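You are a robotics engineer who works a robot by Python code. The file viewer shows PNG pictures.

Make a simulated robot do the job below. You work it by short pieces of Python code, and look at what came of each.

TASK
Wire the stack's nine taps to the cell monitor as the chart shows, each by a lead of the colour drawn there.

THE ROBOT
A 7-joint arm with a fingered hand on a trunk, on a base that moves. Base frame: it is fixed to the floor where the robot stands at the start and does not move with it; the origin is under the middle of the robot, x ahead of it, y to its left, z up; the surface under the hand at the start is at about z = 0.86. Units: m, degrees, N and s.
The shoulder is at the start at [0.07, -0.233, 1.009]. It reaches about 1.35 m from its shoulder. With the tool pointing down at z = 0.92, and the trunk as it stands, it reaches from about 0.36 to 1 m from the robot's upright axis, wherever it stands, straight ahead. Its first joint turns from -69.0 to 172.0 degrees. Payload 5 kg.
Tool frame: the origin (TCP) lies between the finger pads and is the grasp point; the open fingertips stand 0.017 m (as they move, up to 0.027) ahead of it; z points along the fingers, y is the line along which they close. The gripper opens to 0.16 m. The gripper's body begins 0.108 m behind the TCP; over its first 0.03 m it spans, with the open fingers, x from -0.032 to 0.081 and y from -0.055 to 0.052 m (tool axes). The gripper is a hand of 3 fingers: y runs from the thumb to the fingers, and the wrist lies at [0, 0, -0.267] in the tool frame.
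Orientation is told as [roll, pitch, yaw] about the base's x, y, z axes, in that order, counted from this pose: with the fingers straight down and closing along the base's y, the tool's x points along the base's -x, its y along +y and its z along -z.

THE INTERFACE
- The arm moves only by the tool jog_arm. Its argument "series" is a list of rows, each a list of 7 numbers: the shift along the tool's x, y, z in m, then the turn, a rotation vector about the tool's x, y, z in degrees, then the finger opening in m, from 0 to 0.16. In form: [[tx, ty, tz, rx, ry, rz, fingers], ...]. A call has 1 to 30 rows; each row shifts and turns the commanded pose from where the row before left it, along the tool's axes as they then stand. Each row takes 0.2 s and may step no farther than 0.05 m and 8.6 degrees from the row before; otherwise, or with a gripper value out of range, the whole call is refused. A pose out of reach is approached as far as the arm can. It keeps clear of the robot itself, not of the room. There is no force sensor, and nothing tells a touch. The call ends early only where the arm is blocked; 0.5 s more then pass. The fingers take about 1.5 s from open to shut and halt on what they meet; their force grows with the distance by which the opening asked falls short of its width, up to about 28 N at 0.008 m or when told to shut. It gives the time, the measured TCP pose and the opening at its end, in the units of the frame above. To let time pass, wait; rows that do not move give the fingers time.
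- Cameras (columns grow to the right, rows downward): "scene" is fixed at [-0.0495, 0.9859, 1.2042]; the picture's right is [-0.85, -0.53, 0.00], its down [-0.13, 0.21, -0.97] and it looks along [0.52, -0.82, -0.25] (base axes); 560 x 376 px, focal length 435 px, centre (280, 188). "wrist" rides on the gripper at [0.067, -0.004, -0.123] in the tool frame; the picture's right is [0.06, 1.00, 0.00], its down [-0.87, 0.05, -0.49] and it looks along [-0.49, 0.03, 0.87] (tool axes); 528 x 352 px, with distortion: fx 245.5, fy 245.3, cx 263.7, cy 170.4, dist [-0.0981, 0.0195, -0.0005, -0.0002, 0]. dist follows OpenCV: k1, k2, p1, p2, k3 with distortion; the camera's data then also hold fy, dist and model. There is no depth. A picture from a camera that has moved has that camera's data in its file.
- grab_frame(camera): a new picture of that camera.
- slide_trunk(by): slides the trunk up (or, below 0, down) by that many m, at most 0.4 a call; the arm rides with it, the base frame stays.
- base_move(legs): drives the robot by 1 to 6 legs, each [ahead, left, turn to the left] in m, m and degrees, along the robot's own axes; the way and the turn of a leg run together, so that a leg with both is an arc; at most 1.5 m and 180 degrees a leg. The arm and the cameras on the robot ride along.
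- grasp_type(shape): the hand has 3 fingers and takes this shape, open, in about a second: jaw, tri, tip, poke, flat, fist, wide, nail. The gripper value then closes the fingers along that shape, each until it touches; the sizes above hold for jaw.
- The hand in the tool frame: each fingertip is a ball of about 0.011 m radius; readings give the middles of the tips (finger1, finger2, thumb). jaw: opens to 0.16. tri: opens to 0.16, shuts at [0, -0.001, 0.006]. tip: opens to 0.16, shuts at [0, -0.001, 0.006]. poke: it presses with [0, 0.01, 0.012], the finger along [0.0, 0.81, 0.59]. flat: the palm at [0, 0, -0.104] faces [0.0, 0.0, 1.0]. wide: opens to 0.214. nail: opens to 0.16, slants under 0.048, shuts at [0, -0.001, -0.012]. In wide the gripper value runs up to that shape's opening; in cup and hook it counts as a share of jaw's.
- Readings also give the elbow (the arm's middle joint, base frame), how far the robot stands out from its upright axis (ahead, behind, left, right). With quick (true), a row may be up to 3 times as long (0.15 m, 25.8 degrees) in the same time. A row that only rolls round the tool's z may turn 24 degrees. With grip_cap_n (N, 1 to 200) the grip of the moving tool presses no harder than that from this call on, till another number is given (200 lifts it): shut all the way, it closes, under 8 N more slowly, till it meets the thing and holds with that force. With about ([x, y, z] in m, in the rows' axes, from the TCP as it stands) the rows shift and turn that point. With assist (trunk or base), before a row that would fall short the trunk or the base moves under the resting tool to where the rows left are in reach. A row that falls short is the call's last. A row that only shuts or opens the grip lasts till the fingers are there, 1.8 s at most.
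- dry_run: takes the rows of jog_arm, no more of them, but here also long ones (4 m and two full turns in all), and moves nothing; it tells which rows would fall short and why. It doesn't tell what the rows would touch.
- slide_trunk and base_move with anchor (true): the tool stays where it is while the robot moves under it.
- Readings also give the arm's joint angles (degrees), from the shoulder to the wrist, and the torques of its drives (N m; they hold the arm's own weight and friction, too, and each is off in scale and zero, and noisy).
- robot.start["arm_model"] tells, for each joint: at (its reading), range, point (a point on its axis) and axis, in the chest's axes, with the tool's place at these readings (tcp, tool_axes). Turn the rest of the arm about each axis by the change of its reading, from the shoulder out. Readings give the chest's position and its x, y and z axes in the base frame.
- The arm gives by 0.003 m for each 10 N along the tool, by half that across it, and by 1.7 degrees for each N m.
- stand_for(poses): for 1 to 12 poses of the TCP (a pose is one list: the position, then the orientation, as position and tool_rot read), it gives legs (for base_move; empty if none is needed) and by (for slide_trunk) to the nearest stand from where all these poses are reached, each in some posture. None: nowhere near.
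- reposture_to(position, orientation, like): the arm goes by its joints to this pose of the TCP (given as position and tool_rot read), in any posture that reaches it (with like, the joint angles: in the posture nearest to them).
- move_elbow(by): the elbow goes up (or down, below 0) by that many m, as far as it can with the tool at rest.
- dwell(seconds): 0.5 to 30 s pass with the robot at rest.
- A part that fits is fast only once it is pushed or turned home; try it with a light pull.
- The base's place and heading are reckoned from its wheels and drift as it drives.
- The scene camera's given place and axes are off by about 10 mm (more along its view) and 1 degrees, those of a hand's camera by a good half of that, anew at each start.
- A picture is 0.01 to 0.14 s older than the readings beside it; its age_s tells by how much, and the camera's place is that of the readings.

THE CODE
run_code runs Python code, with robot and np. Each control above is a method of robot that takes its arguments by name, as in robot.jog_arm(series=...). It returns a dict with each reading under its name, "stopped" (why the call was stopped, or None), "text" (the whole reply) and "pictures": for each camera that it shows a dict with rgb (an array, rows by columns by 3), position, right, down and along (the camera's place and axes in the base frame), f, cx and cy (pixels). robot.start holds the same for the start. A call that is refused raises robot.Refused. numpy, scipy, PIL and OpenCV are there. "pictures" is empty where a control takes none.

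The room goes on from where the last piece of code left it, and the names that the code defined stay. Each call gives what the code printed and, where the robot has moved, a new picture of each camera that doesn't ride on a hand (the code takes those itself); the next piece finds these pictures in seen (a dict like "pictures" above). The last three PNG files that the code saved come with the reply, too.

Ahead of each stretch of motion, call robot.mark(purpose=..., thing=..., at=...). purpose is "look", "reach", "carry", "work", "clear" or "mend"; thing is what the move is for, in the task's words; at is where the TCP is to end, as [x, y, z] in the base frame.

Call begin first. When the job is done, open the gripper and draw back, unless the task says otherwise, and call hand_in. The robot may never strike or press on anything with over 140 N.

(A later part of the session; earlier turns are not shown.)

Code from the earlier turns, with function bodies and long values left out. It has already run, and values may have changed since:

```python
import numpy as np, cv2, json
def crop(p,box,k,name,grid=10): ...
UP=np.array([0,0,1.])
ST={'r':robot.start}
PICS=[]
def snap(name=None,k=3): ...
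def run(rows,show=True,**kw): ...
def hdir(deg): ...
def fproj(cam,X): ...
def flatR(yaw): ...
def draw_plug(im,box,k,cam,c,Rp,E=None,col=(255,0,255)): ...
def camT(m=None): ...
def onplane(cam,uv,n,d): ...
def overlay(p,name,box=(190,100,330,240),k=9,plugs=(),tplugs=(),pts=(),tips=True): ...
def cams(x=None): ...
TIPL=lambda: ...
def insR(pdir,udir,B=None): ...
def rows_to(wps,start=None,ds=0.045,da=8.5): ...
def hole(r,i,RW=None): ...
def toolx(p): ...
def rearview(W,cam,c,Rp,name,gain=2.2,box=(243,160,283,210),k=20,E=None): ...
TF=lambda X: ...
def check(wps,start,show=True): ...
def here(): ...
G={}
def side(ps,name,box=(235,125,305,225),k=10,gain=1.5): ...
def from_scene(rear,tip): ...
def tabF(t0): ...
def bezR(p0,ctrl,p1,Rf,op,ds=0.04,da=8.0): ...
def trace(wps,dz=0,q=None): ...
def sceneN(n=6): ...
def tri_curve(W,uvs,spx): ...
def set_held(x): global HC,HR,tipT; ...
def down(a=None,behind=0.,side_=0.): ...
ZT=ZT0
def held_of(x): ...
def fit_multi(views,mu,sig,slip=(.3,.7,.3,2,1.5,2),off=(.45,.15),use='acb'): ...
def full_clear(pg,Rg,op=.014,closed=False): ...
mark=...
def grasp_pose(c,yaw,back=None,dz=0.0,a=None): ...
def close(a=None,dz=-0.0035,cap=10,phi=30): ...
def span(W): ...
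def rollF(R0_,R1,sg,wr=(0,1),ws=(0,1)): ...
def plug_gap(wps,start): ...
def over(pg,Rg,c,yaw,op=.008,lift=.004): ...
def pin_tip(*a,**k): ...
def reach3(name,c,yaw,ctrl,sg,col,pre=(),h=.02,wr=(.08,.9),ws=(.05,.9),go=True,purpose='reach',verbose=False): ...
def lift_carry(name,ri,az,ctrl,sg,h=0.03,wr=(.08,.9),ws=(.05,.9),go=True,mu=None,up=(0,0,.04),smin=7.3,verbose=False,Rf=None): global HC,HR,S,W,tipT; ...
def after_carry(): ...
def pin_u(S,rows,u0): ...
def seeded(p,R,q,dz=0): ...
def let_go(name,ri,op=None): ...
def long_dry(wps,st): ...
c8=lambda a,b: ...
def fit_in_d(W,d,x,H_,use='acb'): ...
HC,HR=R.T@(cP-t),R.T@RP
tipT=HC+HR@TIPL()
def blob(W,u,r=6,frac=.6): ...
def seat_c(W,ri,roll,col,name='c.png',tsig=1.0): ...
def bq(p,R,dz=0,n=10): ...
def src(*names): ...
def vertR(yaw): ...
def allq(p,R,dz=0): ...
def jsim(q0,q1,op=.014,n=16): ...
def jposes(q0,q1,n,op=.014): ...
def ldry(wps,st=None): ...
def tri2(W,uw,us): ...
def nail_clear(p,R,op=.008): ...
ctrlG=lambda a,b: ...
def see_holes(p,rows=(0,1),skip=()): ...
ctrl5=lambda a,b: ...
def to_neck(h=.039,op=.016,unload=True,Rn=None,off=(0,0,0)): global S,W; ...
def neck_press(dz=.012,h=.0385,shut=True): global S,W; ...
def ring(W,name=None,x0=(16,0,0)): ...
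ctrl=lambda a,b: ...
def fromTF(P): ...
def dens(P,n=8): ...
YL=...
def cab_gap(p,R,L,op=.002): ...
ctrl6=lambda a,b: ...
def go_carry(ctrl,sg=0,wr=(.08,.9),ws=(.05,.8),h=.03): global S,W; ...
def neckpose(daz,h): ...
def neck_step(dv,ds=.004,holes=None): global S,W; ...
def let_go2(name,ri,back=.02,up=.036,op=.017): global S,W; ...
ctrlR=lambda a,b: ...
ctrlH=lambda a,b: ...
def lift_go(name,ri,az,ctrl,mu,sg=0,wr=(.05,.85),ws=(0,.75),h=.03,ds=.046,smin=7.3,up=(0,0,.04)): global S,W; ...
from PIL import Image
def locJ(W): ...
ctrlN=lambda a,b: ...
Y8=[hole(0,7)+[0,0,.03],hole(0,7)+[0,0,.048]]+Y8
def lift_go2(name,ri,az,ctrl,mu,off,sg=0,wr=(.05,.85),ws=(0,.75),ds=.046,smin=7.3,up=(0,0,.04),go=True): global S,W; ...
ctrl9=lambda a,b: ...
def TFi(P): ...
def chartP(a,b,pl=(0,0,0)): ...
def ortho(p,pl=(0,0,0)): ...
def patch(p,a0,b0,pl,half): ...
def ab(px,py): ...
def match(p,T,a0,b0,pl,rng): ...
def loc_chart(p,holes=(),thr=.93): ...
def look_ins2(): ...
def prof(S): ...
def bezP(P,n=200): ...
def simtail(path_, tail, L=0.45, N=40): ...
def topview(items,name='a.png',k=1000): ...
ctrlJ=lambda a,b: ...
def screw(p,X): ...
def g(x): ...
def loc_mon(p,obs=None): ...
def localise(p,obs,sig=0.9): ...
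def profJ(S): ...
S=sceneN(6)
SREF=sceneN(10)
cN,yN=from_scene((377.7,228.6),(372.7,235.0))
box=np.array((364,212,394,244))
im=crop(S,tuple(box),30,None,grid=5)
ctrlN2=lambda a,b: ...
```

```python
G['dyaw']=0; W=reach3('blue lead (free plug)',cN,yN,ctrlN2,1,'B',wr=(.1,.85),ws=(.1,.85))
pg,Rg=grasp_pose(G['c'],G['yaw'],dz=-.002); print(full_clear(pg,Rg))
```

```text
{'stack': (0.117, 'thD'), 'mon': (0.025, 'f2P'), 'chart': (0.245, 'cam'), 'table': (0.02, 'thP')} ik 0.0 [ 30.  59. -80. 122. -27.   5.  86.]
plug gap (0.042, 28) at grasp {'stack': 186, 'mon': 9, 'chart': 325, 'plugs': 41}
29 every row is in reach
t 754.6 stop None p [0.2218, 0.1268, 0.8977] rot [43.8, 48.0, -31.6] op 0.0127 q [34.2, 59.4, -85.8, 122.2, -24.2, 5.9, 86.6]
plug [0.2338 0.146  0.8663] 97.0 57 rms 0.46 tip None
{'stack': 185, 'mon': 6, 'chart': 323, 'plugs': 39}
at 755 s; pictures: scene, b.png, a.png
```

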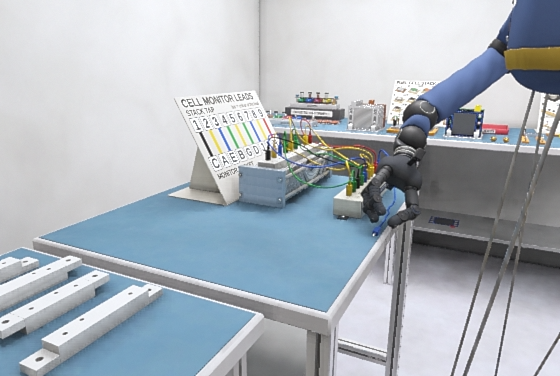

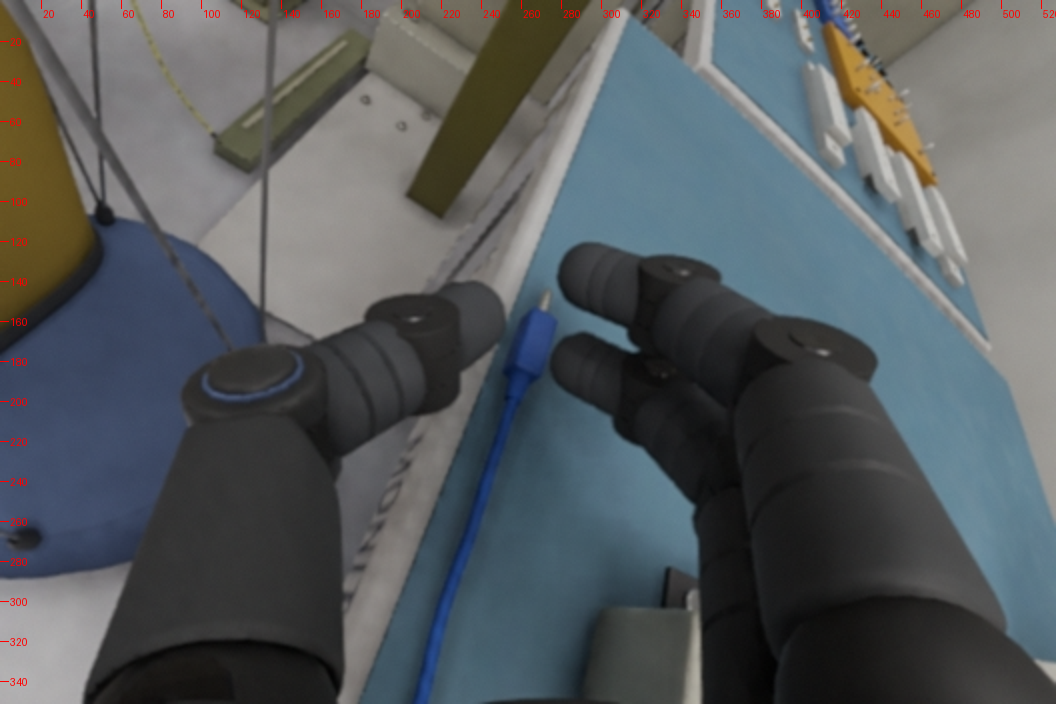

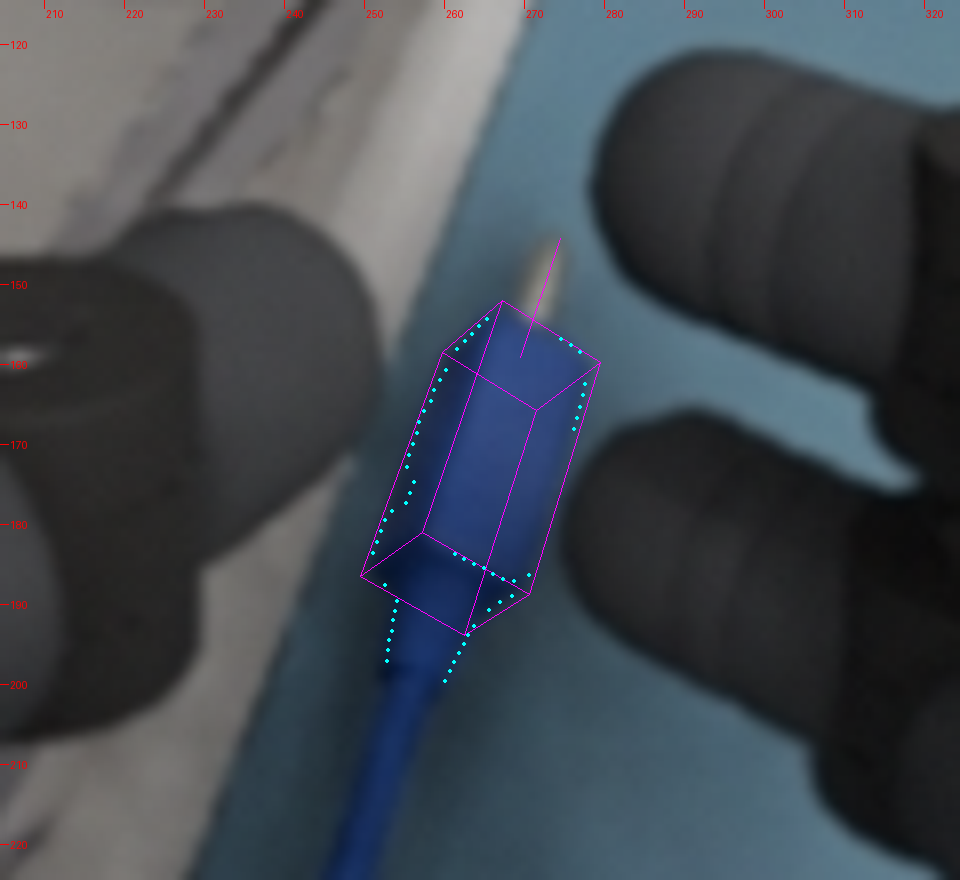

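```python
G['yaw']+=0.5; down()
```

```text
plug [0.2336 0.1418 0.8663] 97.8 62 rms 0.44 tip None
err (p,s,u) [ 0.7  0.8 -3.2] F 0.5
at 756 s; pictures: scene, a.png
```

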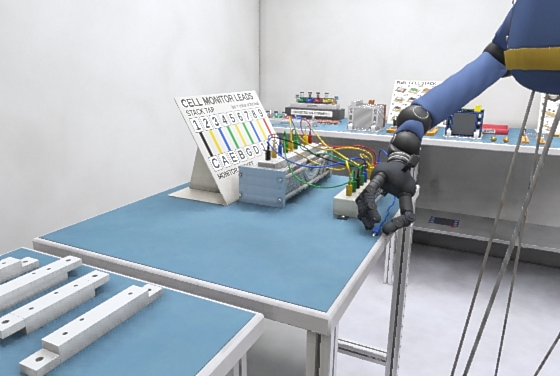

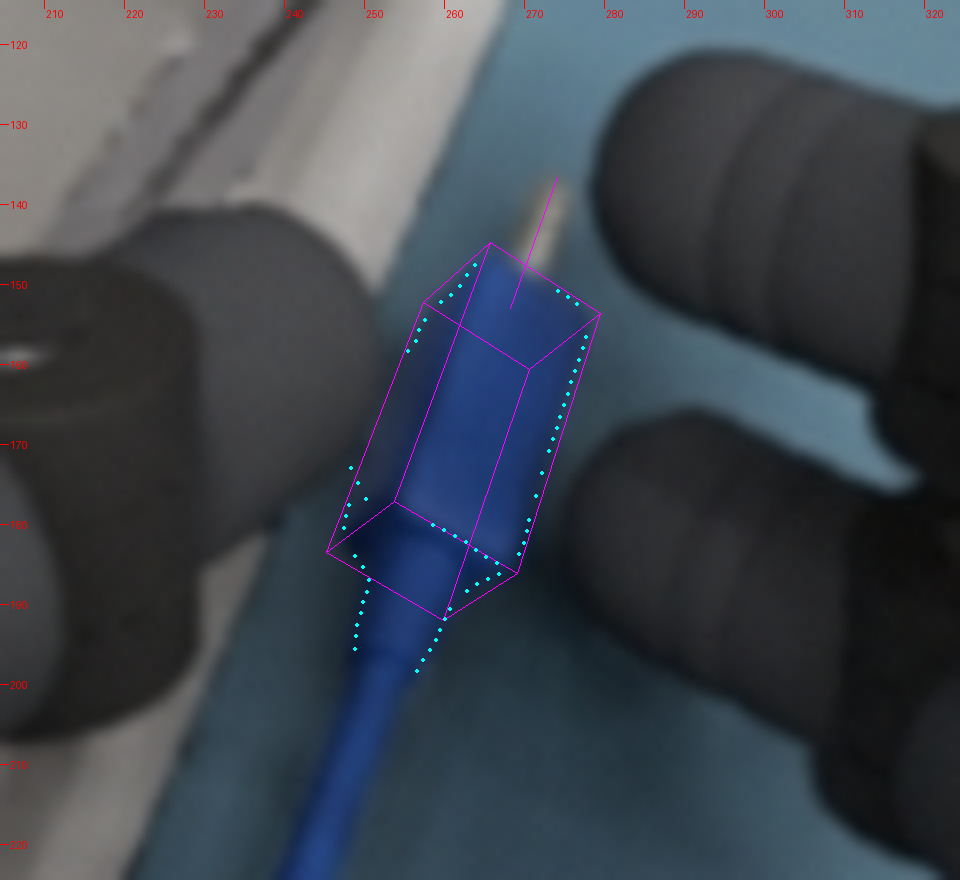

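```python
close(phi=32,dz=-.004); print(span(G['Wc'])); overlay(G['Wc'],'a.png',box=(205,115,325,225),k=8,tips=False)
mu=np.array([1.4,1.0,-3.6,-3,-2.5,0.5]); c_,R_=held_of(mu); print((c_*1e3).round(1),R_[:,0].round(3),((c_+R_@TIPL())*1e3).round(1))
```

```text
closed 0.0114 [ 0.0156  0.0092  0.0045 -0.014   0.0126  0.0046 -0.0002 -0.0175  0.0042] gap 33.1 F 26.0 h f1 f2 th [33.  12.3  9.1] unmoved plug (p,s,u) [  6.1  -6.5 -13.5]
tips from the plug [[6.4, 6.8, 27.3], [-4.6, -11.7, 6.6], [-7.2, 21.2, 3.4]]
([258.89, 271.95], 13.06)
[-11.1  -1.   14.3] [0.465 0.289 0.837] [ 2.7  7.5 39. ]
at 757 s; pictures: scene, a.png
```

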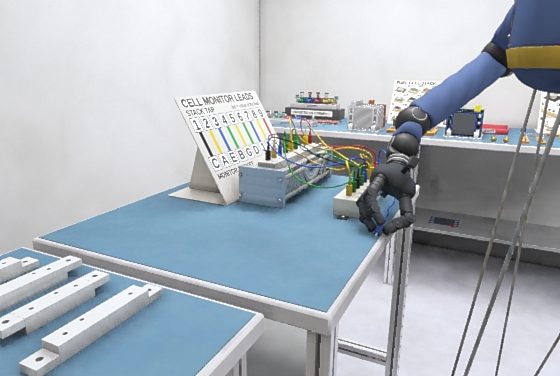

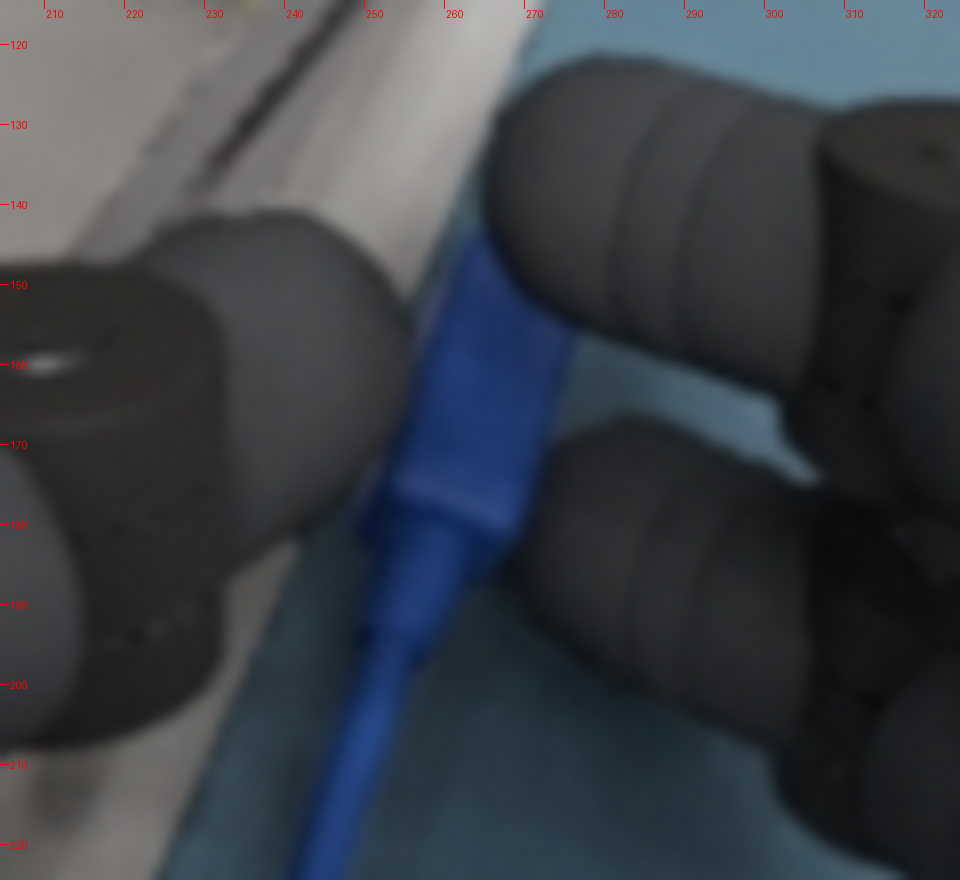

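```python
t,R=here(); r=run(rows_to([(t+[0,0,.0035],R,0.0),(t+[0,0,.006],R,0.0),(t+[0,0,.006],R,0.0)],start=(t,R)),False,grip_cap_n=10)
W=snap(); t,R=toolx(W); T=np.array(r['fingertips']); F_=flatR(G['yaw'])
print(r['opening'],T*1e3,'gap',(np.linalg.norm(T[1]-T[2])*1e3).round(1),'F',tabF(G['t0']),'h',(((t+T@R.T)[:,2]-ZT)*1e3).round(1),span(W)); overlay(W,'a.png',box=(205,115,325,225),k=8,tips=False)
print('tips from the plug',((t+T@R.T-G['c'])@F_*1e3).round(1).tolist())
```

```text
0.0106 [[ 15.6   9.2   4.5]
 [-15.2  12.6   5. ]
 [  0.4 -18.1   4.8]] gap 34.4 F 3.8 h [33.3 11.5  9.4] ([262.04, 268.85], 6.81)
tips from the plug [[7.9, 5.7, 27.6], [-3.4, -13.3, 5.8], [-5.2, 21.0, 3.7]]
at 758 s; pictures: scene, a.png
```

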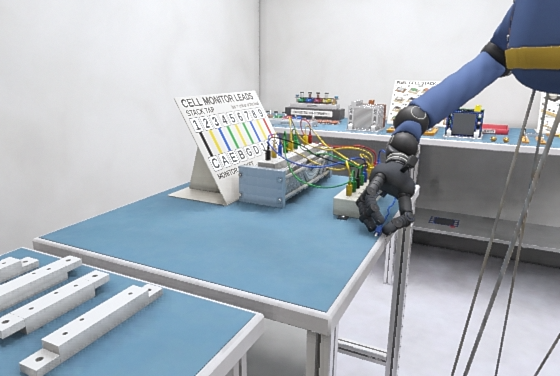

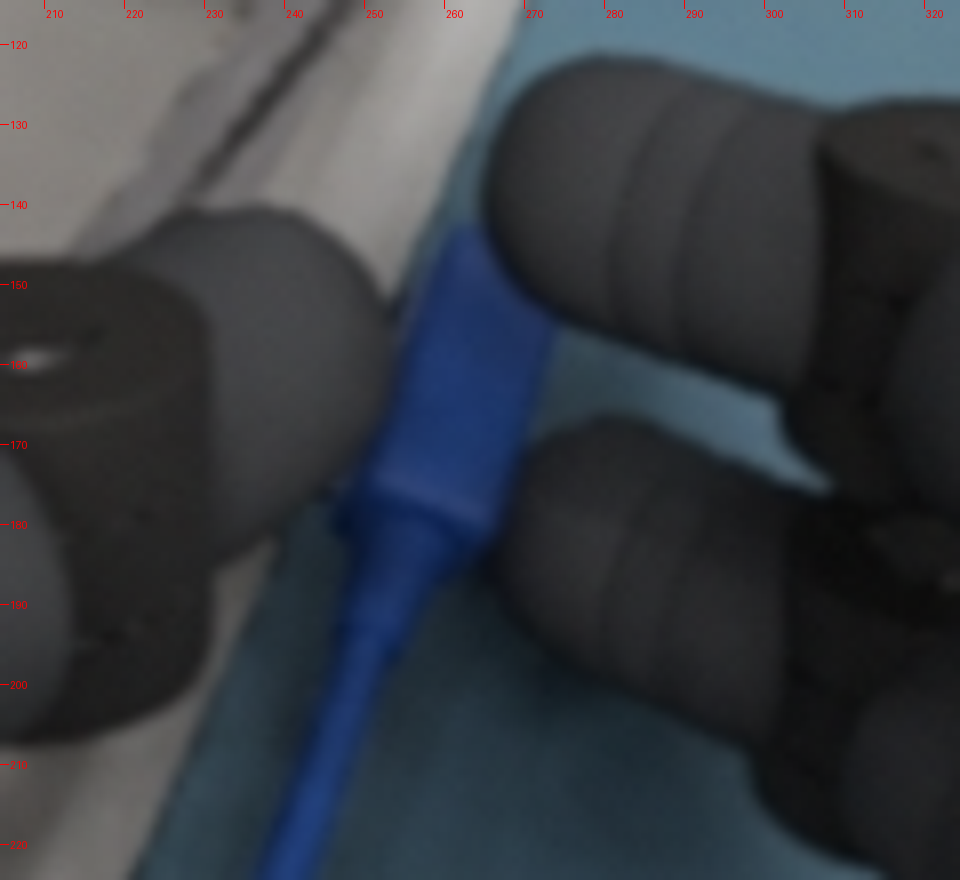

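```python
Wpre=W; t,R=here(); F_=flatR(G['yaw'])
r=run(rows_to([(t+[0,0,.002],R,0.0),(t+[0,0,.004],R,0.0),(t+[0,0,.008]-F_[:,1]*.002,R,0.0)],start=(t,R)),False,grip_cap_n=10)
W=snap(); t,R=toolx(W); T=np.array(r['fingertips'])
print(r['opening'],T*1e3,'gap',(np.linalg.norm(T[1]-T[2])*1e3).round(1),'F',tabF(G['t0']),'h',(((t+T@R.T)[:,2]-ZT)*1e3).round(1),span(W)); side([Wpre,W,G['W1']],'a.png',box=(235,125,295,210),k=8,gain=2.2)
```

```text
0.0081 [[ 15.1   9.9   4.7]
 [-15.1  12.7   5.2]
 [  0.3 -15.1   3.3]] gap 31.8 F -0.2 h [40.3 19.  18.5] ([260.0, 272.02], 12.02)
at 759 s; pictures: scene, a.png
```

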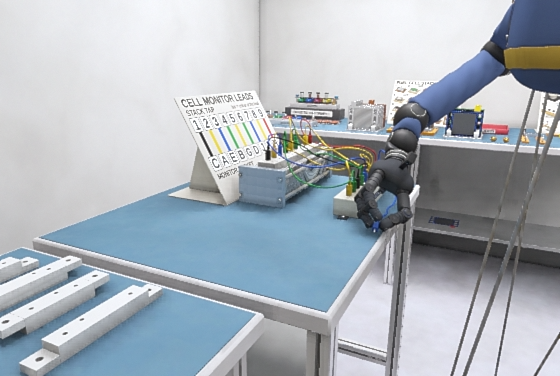

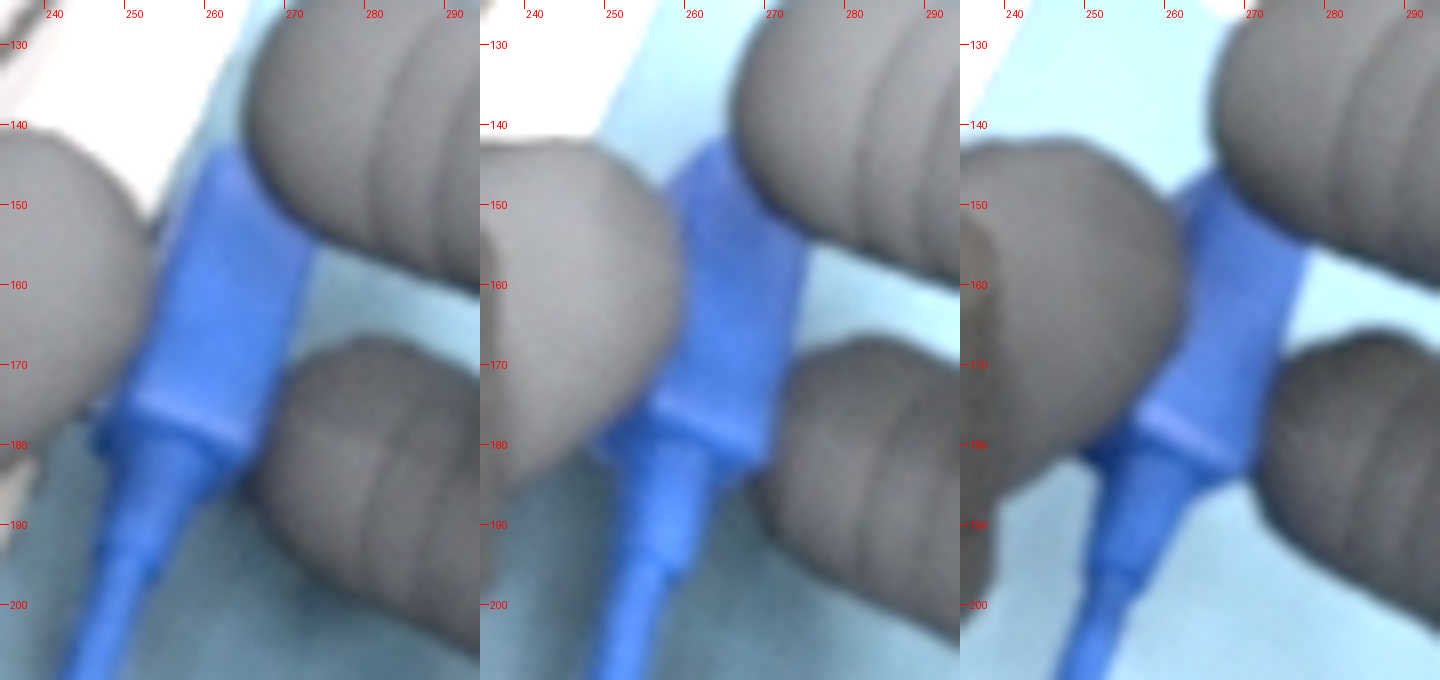

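```python
G.update(H=hole(0,6),az=-172,ri=(0,6)); mu=np.array([3.4,1.0,-1.0,-2,-3,3.]); c_,R_=held_of(mu); print((c_*1e3).round(1),R_[:,0].round(3))
fit_multi([(W,[])],mu,[1.5,1.5,.7,6,3,4],off=(.05,.1),use='acb'); print((HC*1e3).round(1),HR[:,0].round(3),(tipT*1e3).round(1)); rearview(W,camT(),HC,HR,'c.png',2.2)
spx=[(295,136),(294.5,131),(293.3,128.7),(292,130),(292,134),(295,139),(298,142.5),(300,146),(303,149),(307,150.3),(312,153),(320,153),(326,153)]
GL=tri_curve(PICS[330],[(250,159),(236,150),(228,130),(232,110),(245,98),(262,94),(280,98),(295,109),(305,120)],spx)
for az in (-160,-172,-185,-195):
    Ri=insR(HR[:,0],hdir(az)); p0=hole(0,6)-[0,0,.017]-Ri@tipT; T=np.array(ST['r']['fingertips']); print(az,full_clear(p0,Ri,.004),full_clear(p0,Ri,.014)['plugs'],'green',cab_gap(p0,Ri,GL),'y5',cab_gap(p0,Ri,YL),'y8',cab_gap(p0,Ri,Y8),((TF(p0+T@Ri.T)-TF(hole(0,6)))*1e3).round().tolist())
```

```text
[-8.1  0.4 14.7] [0.494 0.256 0.831]
[[ 5.4  1.4 -0.8 -5.6 -1.9  5.1]] off 0.05 tip-hole [-353.43  309.45  -93.45] +- [3.1 0.9 2.2]
[-6.9  0.3 16.5] [0.499 0.215 0.84 ] [ 7.8  6.7 41.2]
(250, 159) [0.009 0.174 1.02 ] 0.0
(236, 150) [0.015 0.191 1.028] 0.9
(228, 130) [0.022 0.203 1.022] 0.2
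(232, 110) [0.024 0.208 1.008] 0.1
(245, 98) [0.019 0.211 0.996] 0.1
(262, 94) [0.009 0.21  0.987] 0.1
(280, 98) [-0.002  0.203  0.979] 0.0
(295, 109) [-0.013  0.191  0.974] 0.1
(305, 120) [-0.022  0.18   0.973] 0.1
-160 {'stack': -3, 'mon': 141, 'chart': 110, 'plugs': -6} -10 green (3, 1, [0.001, 0.205, 0.981]) y5 (-5, 2, [0.003, 0.238, 0.988]) y8 (-7, 2, [0.0, 0.252, 1.018]) [[-25.0, 9.0, 9.0], [-9.0, -12.0, 23.0], [-1.0, 19.0, 23.0]]
-172 {'stack': -3, 'mon': 144, 'chart': 113, 'plugs': -1} -6 green (1, 1, [0.001, 0.205, 0.981]) y5 (-3, 2, [-0.004, 0.237, 0.983]) y8 (0, 2, [0.0, 0.252, 1.018]) [[-26.0, 4.0, 9.0], [-6.0, -14.0, 23.0], [-5.0, 18.0, 23.0]]
-185 {'stack': -3, 'mon': 148, 'chart': 112, 'plugs': -4} -5 green (0, 1, [0.003, 0.206, 0.982]) y5 (-1, 2, [-0.004, 0.237, 0.983]) y8 (8, 2, [0.0, 0.252, 1.01]) [[-26.0, -2.0, 9.0], [-3.0, -15.0, 23.0], [-9.0, 16.0, 23.0]]
-195 {'stack': -3, 'mon': 148, 'chart': 109, 'plugs': -8} -11 green (-1, 1, [0.004, 0.207, 0.983]) y5 (0, 2, [-0.009, 0.236, 0.981]) y8 (12, 2, [0.0, 0.252, 1.002]) [[-26.0, -7.0, 9.0], [-0.0, -15.0, 23.0], [-11.0, 15.0, 23.0]]
at 759 s; pictures: c.png
```

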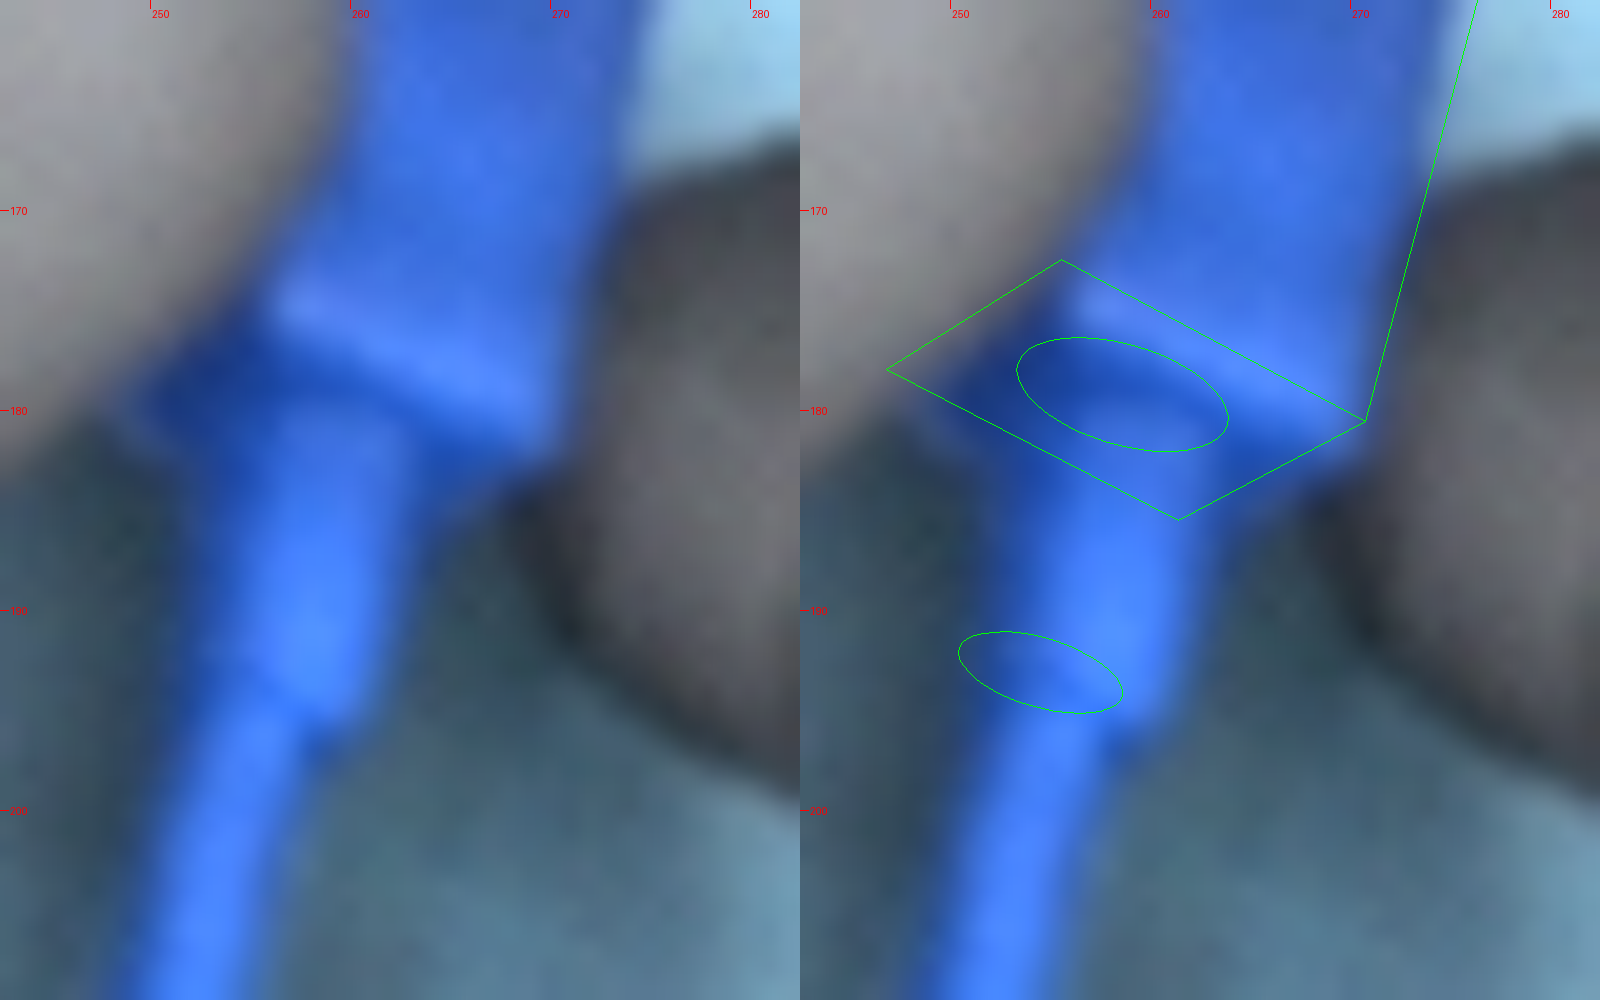

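```python
mu=np.array([3.0,1.0,-1.0,-2,-3,2.]); set_held(mu); az7=-176; t,R=here(); Ri=insR(HR[:,0],hdir(az7)); pS=hole(0,6)+[0,0,.022]-Ri@tipT; Jt=hole(1,8)+[0,0,.04]
def plan7(ctrl,wr=(.05,.85),ws=(0,.8),up=(0.004,0,.03),show=True):
    t,R=here(); a=t+np.array(up); lift=[(t+np.array(up)*.4,R,0.0,.02),(a,R,0.0,.025)]
    wps=bezR(a,ctrl(a,pS),pS,rollF(R,Ri,-1,wr,ws),0.0,da=8.4,ds=.0485)
    if show:
        print(len(wps),ldry((lift+wps)[:30])); check(wps,(a,R)); print('plug gap',plug_gap(wps,(a,R))); trace(wps[::2]+wps[-1:])
        for w in wps: P=w[0]+w[1]@(HC-HR[:,0]*.025); print(TF(P[None])[0].round(2),round(np.linalg.norm(P-Jt),3),end=' | ')
        print([(cab_gap(w[0],w[1],YL)[0],cab_gap(w[0],w[1],Y8)[0],cab_gap(w[0],w[1],GL)[0]) for w in wps[-4:]])
    return lift+wps
ctrl7=lambda a,b:[a+[.07,-.03,.17],np.array([.37,-.14,1.45]),b+[-.035,-.005,.28]]
wps=plan7(ctrl7)
```

```text
20 would fall short: row 9, 10, 11 (row 9: joint 4 at its end (1 is at the shoulder); short by 0.039 m and 8.0 degrees; another posture of the arm reaches the last pose; with assist the robot looks for a place from which the rows are in reach)
{'stack': (0.034, 'f1'), 'mon': (0.053, 'f2D'), 'chart': (0.129, 'f2'), 'table': (0.067, 'thP')} ik 0.0527 [ 73.  62. -94. 123. -52. -42.  10.]
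plug gap (0.014, 19)
[0.25 0.13 0.94] [ 38.  60. -84. 125. -28.   3.  91.] el [ 0.12 -0.54  1.27] 0.0
[0.27 0.1  1.01] [ 44.  64. -81. 134. -32.  -6.  89.] el [ 0.11 -0.57  1.32] 0.0
[0.3  0.07 1.08] [ 51.  68. -77. 141. -40. -11.  87.] el [ 0.11 -0.59  1.37] 0.0
[0.32 0.03 1.15] [ 61.  71. -73. 144. -50. -13.  85.] el [ 0.12 -0.6   1.42] 0.0298
[ 0.35 -0.01  1.21] [ 71.  72. -70. 144. -61. -10.  82.] el [ 0.12 -0.6   1.46] 0.0528
[ 0.4  -0.06  1.26] [ 80.  71. -68. 144. -71.  -8.  73.] el [ 0.13 -0.6   1.49] 0.0327
[ 0.46 -0.11  1.27] [ 84.  70. -70. 142. -76. -11.  58.] el [ 0.14 -0.59  1.5 ] 0.0
[ 0.51 -0.13  1.22] [ 82.  66. -77. 136. -77. -25.  42.] el [ 0.18 -0.58  1.49] 0.0
[ 0.55 -0.14  1.14] [ 76.  63. -83. 131. -71. -36.  24.] el [ 0.2  -0.57  1.45] 0.0
[ 0.57 -0.14  1.05] [ 68.  62. -85. 124. -58. -42.  12.] el [ 0.19 -0.56  1.41] 0.0
[ 0.57 -0.14  1.03] [ 66.  62. -86. 123. -55. -43.   9.] el [ 0.19 -0.56  1.4 ] 0.0
[-0.3  -0.07  0.92] 0.366 | [-0.29 -0.05  0.96] 0.349 | [-0.27 -0.04  1.  ] 0.336 | [-0.26 -0.02  1.04] 0.326 | [-0.25 -0.    1.08] 0.32 | [-0.24  0.02  1.11] 0.319 | [-0.23  0.04  1.15] 0.323 | [-0.21  0.06  1.18] 0.331 | [-0.2   0.08  1.22] 0.342 | [-0.18  0.11  1.25] 0.354 | [-0.16  0.13  1.27] 0.367 | [-0.14  0.16  1.29] 0.377 | [-0.11  0.18  1.29] 0.376 | [-0.08  0.2   1.27] 0.364 | [-0.06  0.21  1.24] 0.345 | [-0.04  0.21  1.2 ] 0.323 | [-0.02  0.21  1.16] 0.3 | [-0.01  0.22  1.11] 0.278 | [-0.    0.22  1.07] 0.26 | [0.   0.22 1.05] 0.253 | [(86, 114, 108), (46, 71, 64), (26, 28, 22), (21, 11, 10)]
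at 759 s; pictures: scene
```

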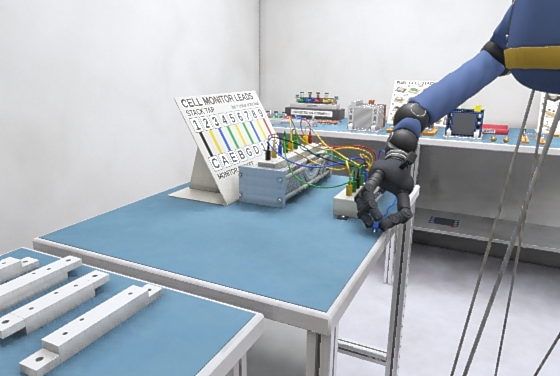

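```python
ctrl7=lambda a,b:[a+[.08,-.07,.16],np.array([.39,-.16,1.41]),b+[-.03,-.005,.27]]
wps=plan7(ctrl7,wr=(.05,.85),ws=(.35,.9))
```

```text
20 every row is in reach
{'stack': (0.034, 'f1'), 'mon': (0.048, 'f2D'), 'chart': (0.129, 'f2'), 'table': (0.064, 'thP')} ik 0.0 [ 65.  62. -84. 123. -55. -43.   9.]
plug gap (0.014, 19)
[0.25 0.13 0.94] [ 38.  60. -84. 124. -28.   7.  90.] el [ 0.12 -0.54  1.27] 0.0
[0.28 0.08 1.02] [ 44.  65. -81. 127. -32.  13.  83.] el [ 0.11 -0.57  1.33] 0.0
[0.31 0.04 1.09] [ 50.  71. -77. 129. -36.  20.  71.] el [ 0.09 -0.6   1.38] 0.0
[ 0.34 -0.    1.16] [ 56.  76. -73. 131. -40.  22.  62.] el [ 0.07 -0.61  1.43] 0.0
[ 0.37 -0.04  1.21] [ 63.  79. -69. 134. -47.  17.  56.] el [ 0.05 -0.62  1.46] 0.0
[ 0.41 -0.08  1.25] [ 69.  79. -66. 135. -56.  12.  49.] el [ 0.05 -0.62  1.48] 0.0
[ 0.47 -0.12  1.25] [ 73.  76. -66. 132. -63.   4.  37.] el [ 0.08 -0.62  1.48] 0.0
[ 0.52 -0.14  1.21] [ 73.  72. -69. 130. -66. -11.  26.] el [ 0.12 -0.6   1.46] 0.0
[ 0.55 -0.14  1.14] [ 70.  67. -75. 129. -67. -28.  16.] el [ 0.16 -0.58  1.44] 0.0
[ 0.57 -0.14  1.05] [ 64.  62. -80. 124. -60. -42.  11.] el [ 0.19 -0.56  1.39] 0.0
[ 0.57 -0.14  1.03] [ 62.  62. -80. 123. -57. -43.   8.] el [ 0.19 -0.56  1.38] 0.0
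[-0.3  -0.06  0.92] 0.362 | [-0.28 -0.04  0.96] 0.338 | [-0.27 -0.02  1.  ] 0.318 | [-0.25  0.    1.04] 0.303 | [-0.23  0.03  1.08] 0.296 | [-0.22  0.05  1.12] 0.295 | [-0.2   0.07  1.15] 0.299 | [-0.19  0.09  1.18] 0.307 | [-0.18  0.11  1.21] 0.318 | [-0.16  0.13  1.23] 0.331 | [-0.14  0.16  1.25] 0.345 | [-0.12  0.18  1.27] 0.355 | [-0.09  0.2   1.27] 0.357 | [-0.07  0.21  1.25] 0.349 | [-0.05  0.21  1.22] 0.335 | [-0.03  0.22  1.19] 0.318 | [-0.02  0.22  1.16] 0.301 | [-0.01  0.22  1.12] 0.279 | [-0.    0.22  1.07] 0.26 | [0.   0.22 1.05] 0.253 | [(90, 116, 111), (47, 72, 66), (25, 28, 22), (21, 11, 10)]
at 759 s; pictures: scene
```

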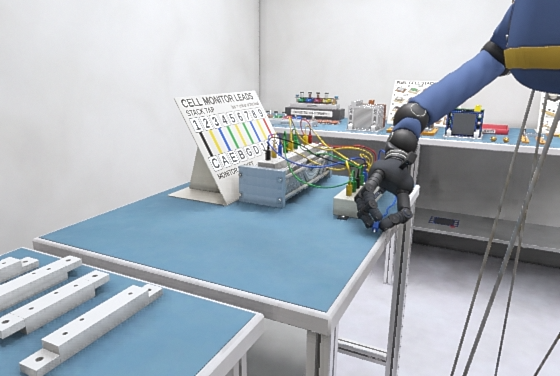

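```python
G.update(H=hole(0,6),az=az7,ri=(0,6)); G['xid']=G['Wc']['id']; wps=plan7(ctrl7,wr=(.05,.85),ws=(.35,.9),show=False)
mark('carry','blue lead to tap 7',pS-[0,0,.022]); r=run(rows_to(wps,start=here(),ds=.0499,da=8.59),grip_cap_n=10); print(np.ravel(r['fingertips']))
W=snap(); S=sceneN(8); G['Ws'],G['Ss']=W,S; print('span',span(W)); after_carry()
```

```text
t 764.7 stop None p [0.569, -0.1399, 1.0275] rot [-18.0, -29.1, 40.4] op 0.0018 q [62.1, 62.1, -79.8, 123.4, -57.0, -43.5, 8.4]
[ 0.0145  0.0071  0.0051 -0.0144  0.013   0.0069 -0.0004 -0.0133  0.0049]
span ([263.23, 271.77], 8.54)
chart ['5', '6'] dp [-0.25 -0.21 -0.31  0.01  0.   -0.  ] res 0.3
scene tip [300.56 140.18] root [300.68 134.87]
at 765 s; pictures: scene, a.png, b.png, c.png
```

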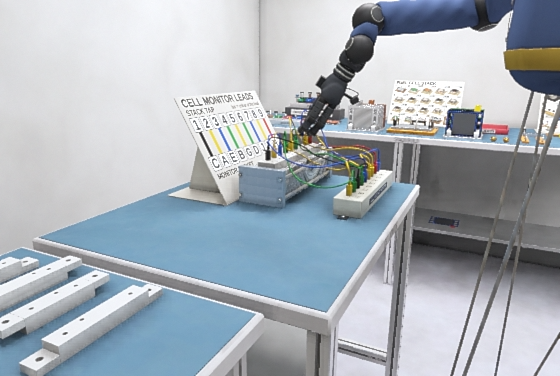

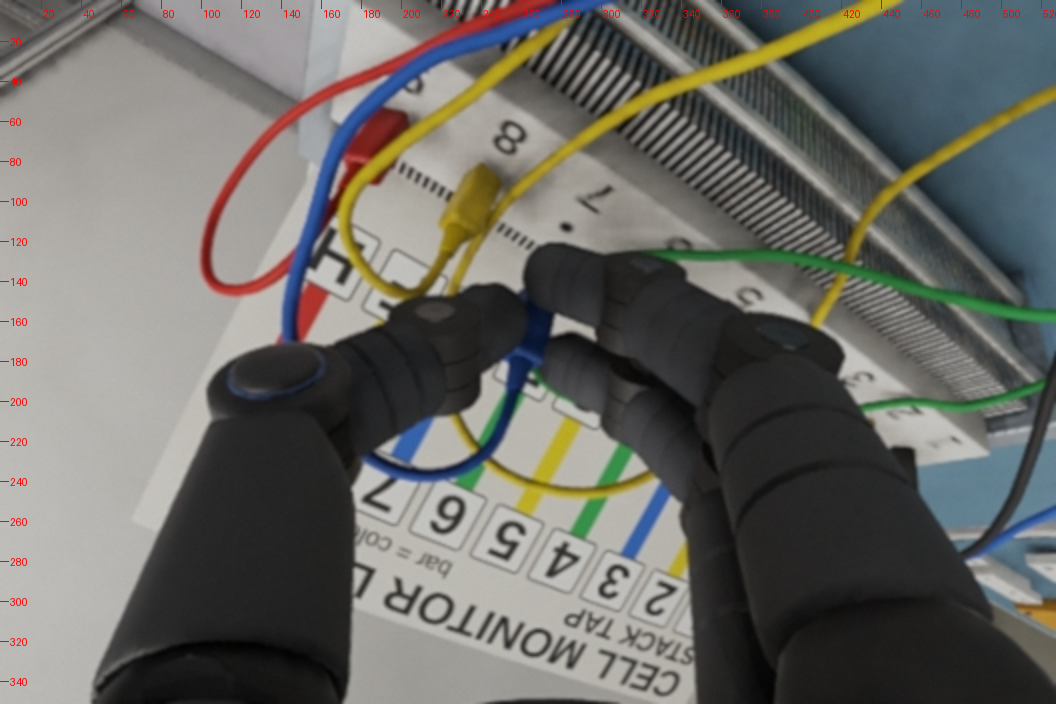

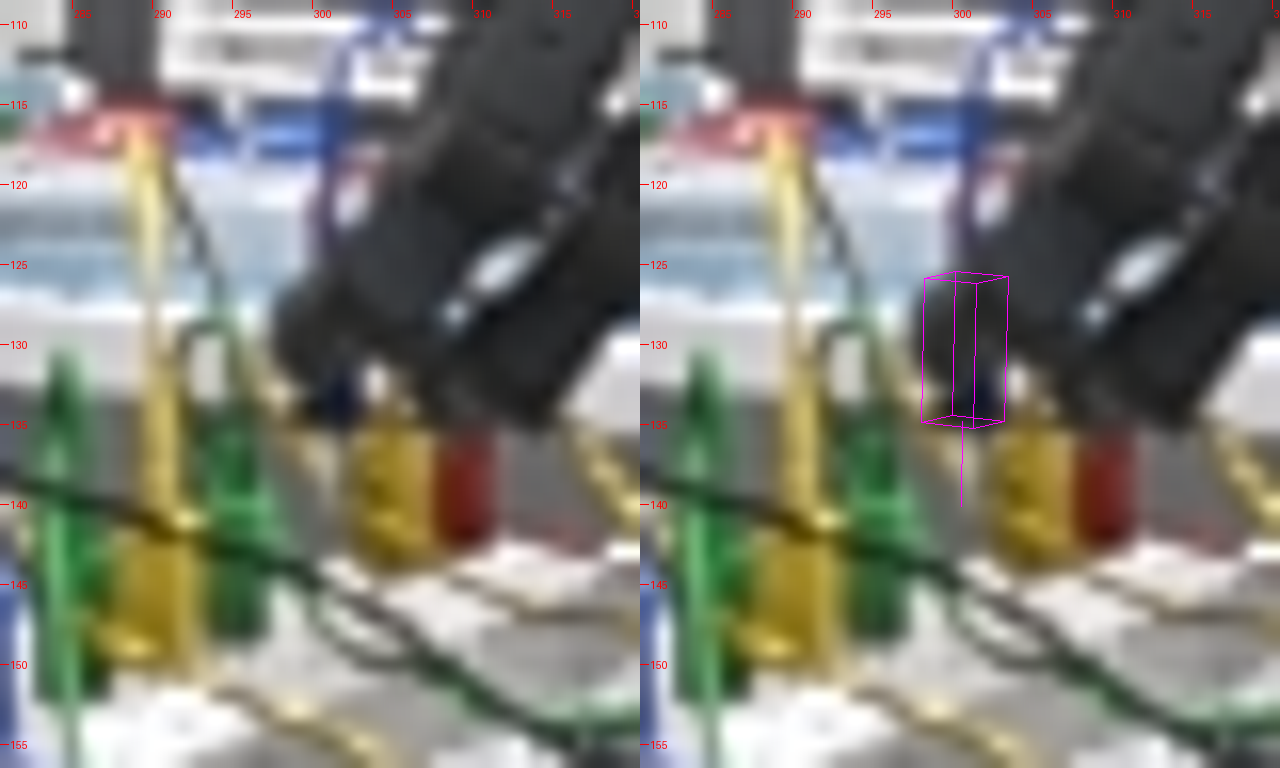

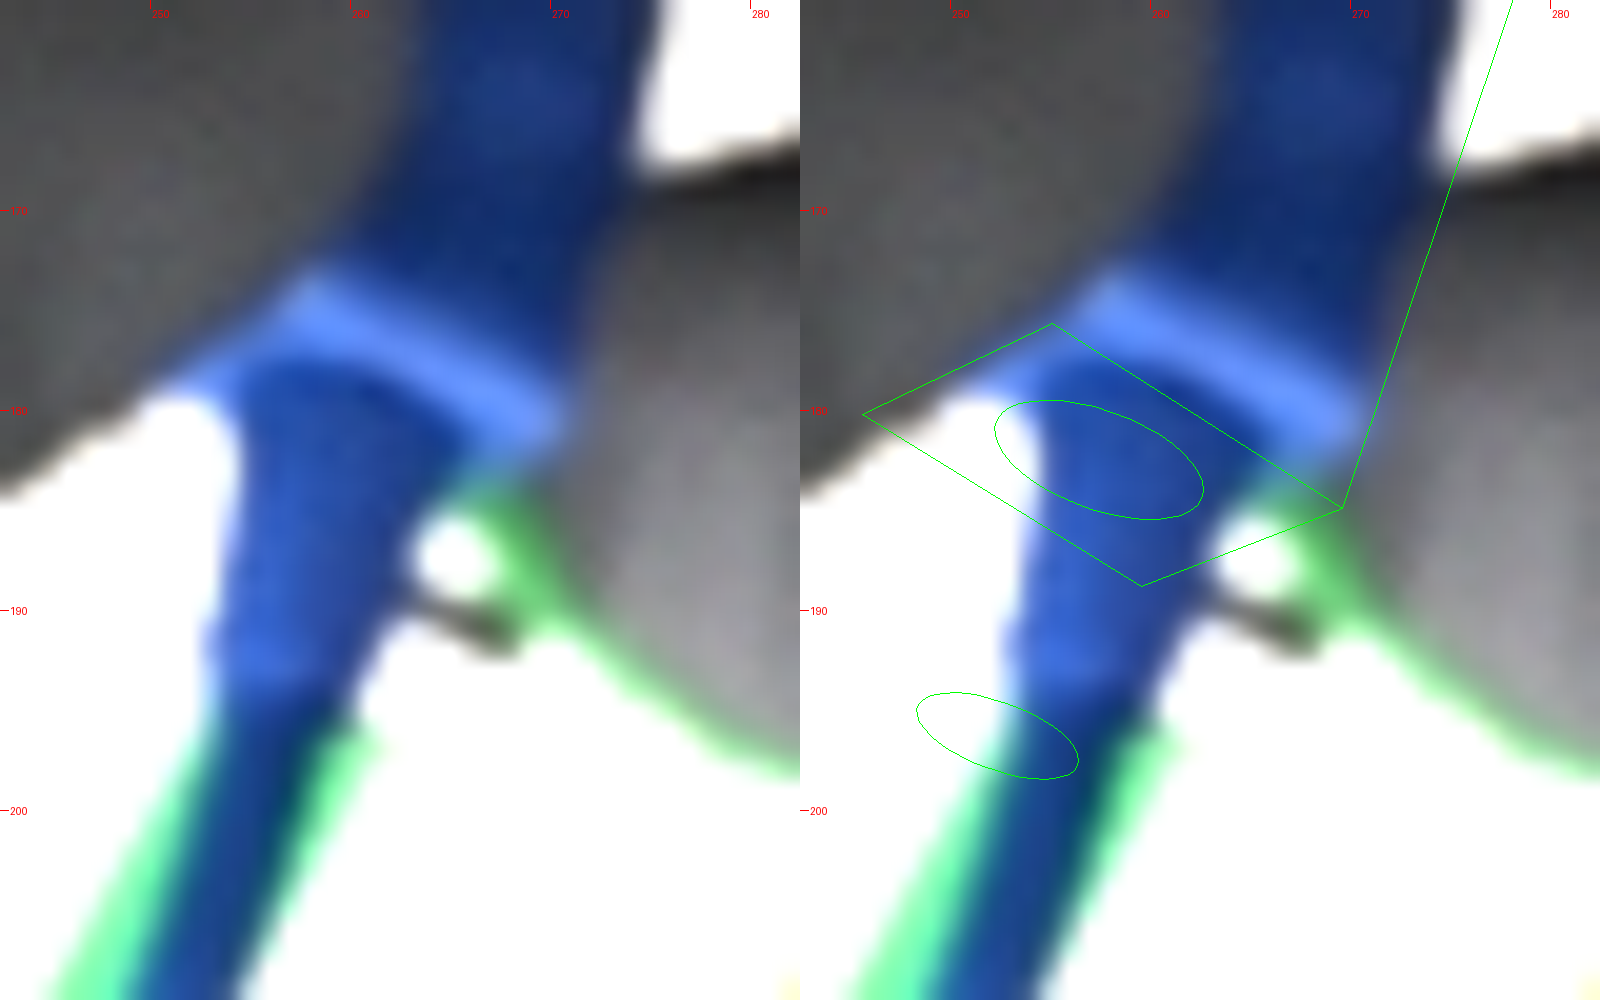

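```python
f=S['f32']; g_=SREF['f32']; print(np.arange(297,305))
for v in range(130,144): print(v,f[v,297:305,2].round().astype(int),g_[v,297:305,2].round().astype(int),f[v,297:305,1].round().astype(int))
print(see_holes(W) and [(o[0],o[1],o[3].round(1)) for o in see_holes(W)], fproj(cams(),hole(0,6))[0])
a=crop(S,(292,122,312,150),28,None,grid=5); b_=crop(SREF,(292,122,312,150),28,None,grid=5); im=Image.new('RGB',(a.width*2,a.height)); im.paste(a,(0,0)); im.paste(b_,(a.width,0)); im.save('a.png')
crop(W,(235,95,335,205),9,'b.png',grid=10); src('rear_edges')
```

```text
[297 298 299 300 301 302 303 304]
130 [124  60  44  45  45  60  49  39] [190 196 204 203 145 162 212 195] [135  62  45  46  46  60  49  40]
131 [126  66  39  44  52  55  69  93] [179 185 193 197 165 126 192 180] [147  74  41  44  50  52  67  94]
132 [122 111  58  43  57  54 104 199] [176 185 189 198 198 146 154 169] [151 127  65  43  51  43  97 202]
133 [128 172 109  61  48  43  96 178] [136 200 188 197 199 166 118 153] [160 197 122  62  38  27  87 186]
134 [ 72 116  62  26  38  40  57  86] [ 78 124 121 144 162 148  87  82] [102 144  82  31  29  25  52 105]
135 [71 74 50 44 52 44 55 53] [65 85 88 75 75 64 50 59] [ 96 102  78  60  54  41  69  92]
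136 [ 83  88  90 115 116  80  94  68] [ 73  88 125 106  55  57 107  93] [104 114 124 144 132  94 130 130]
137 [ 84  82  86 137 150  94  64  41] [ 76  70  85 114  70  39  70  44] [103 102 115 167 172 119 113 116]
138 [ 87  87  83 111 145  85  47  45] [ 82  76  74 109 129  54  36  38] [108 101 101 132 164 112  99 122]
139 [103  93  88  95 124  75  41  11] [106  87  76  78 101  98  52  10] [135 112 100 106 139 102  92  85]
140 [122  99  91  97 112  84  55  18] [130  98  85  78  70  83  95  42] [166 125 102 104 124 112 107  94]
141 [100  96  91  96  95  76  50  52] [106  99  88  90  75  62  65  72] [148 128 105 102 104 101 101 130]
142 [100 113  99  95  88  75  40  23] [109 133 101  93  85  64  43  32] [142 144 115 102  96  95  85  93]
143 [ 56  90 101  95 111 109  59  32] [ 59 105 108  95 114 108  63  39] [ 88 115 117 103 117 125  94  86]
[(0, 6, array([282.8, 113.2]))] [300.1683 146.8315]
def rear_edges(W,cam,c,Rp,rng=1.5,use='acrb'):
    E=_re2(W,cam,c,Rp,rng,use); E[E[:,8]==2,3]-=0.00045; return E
at 765 s; pictures: a.png, b.png
```

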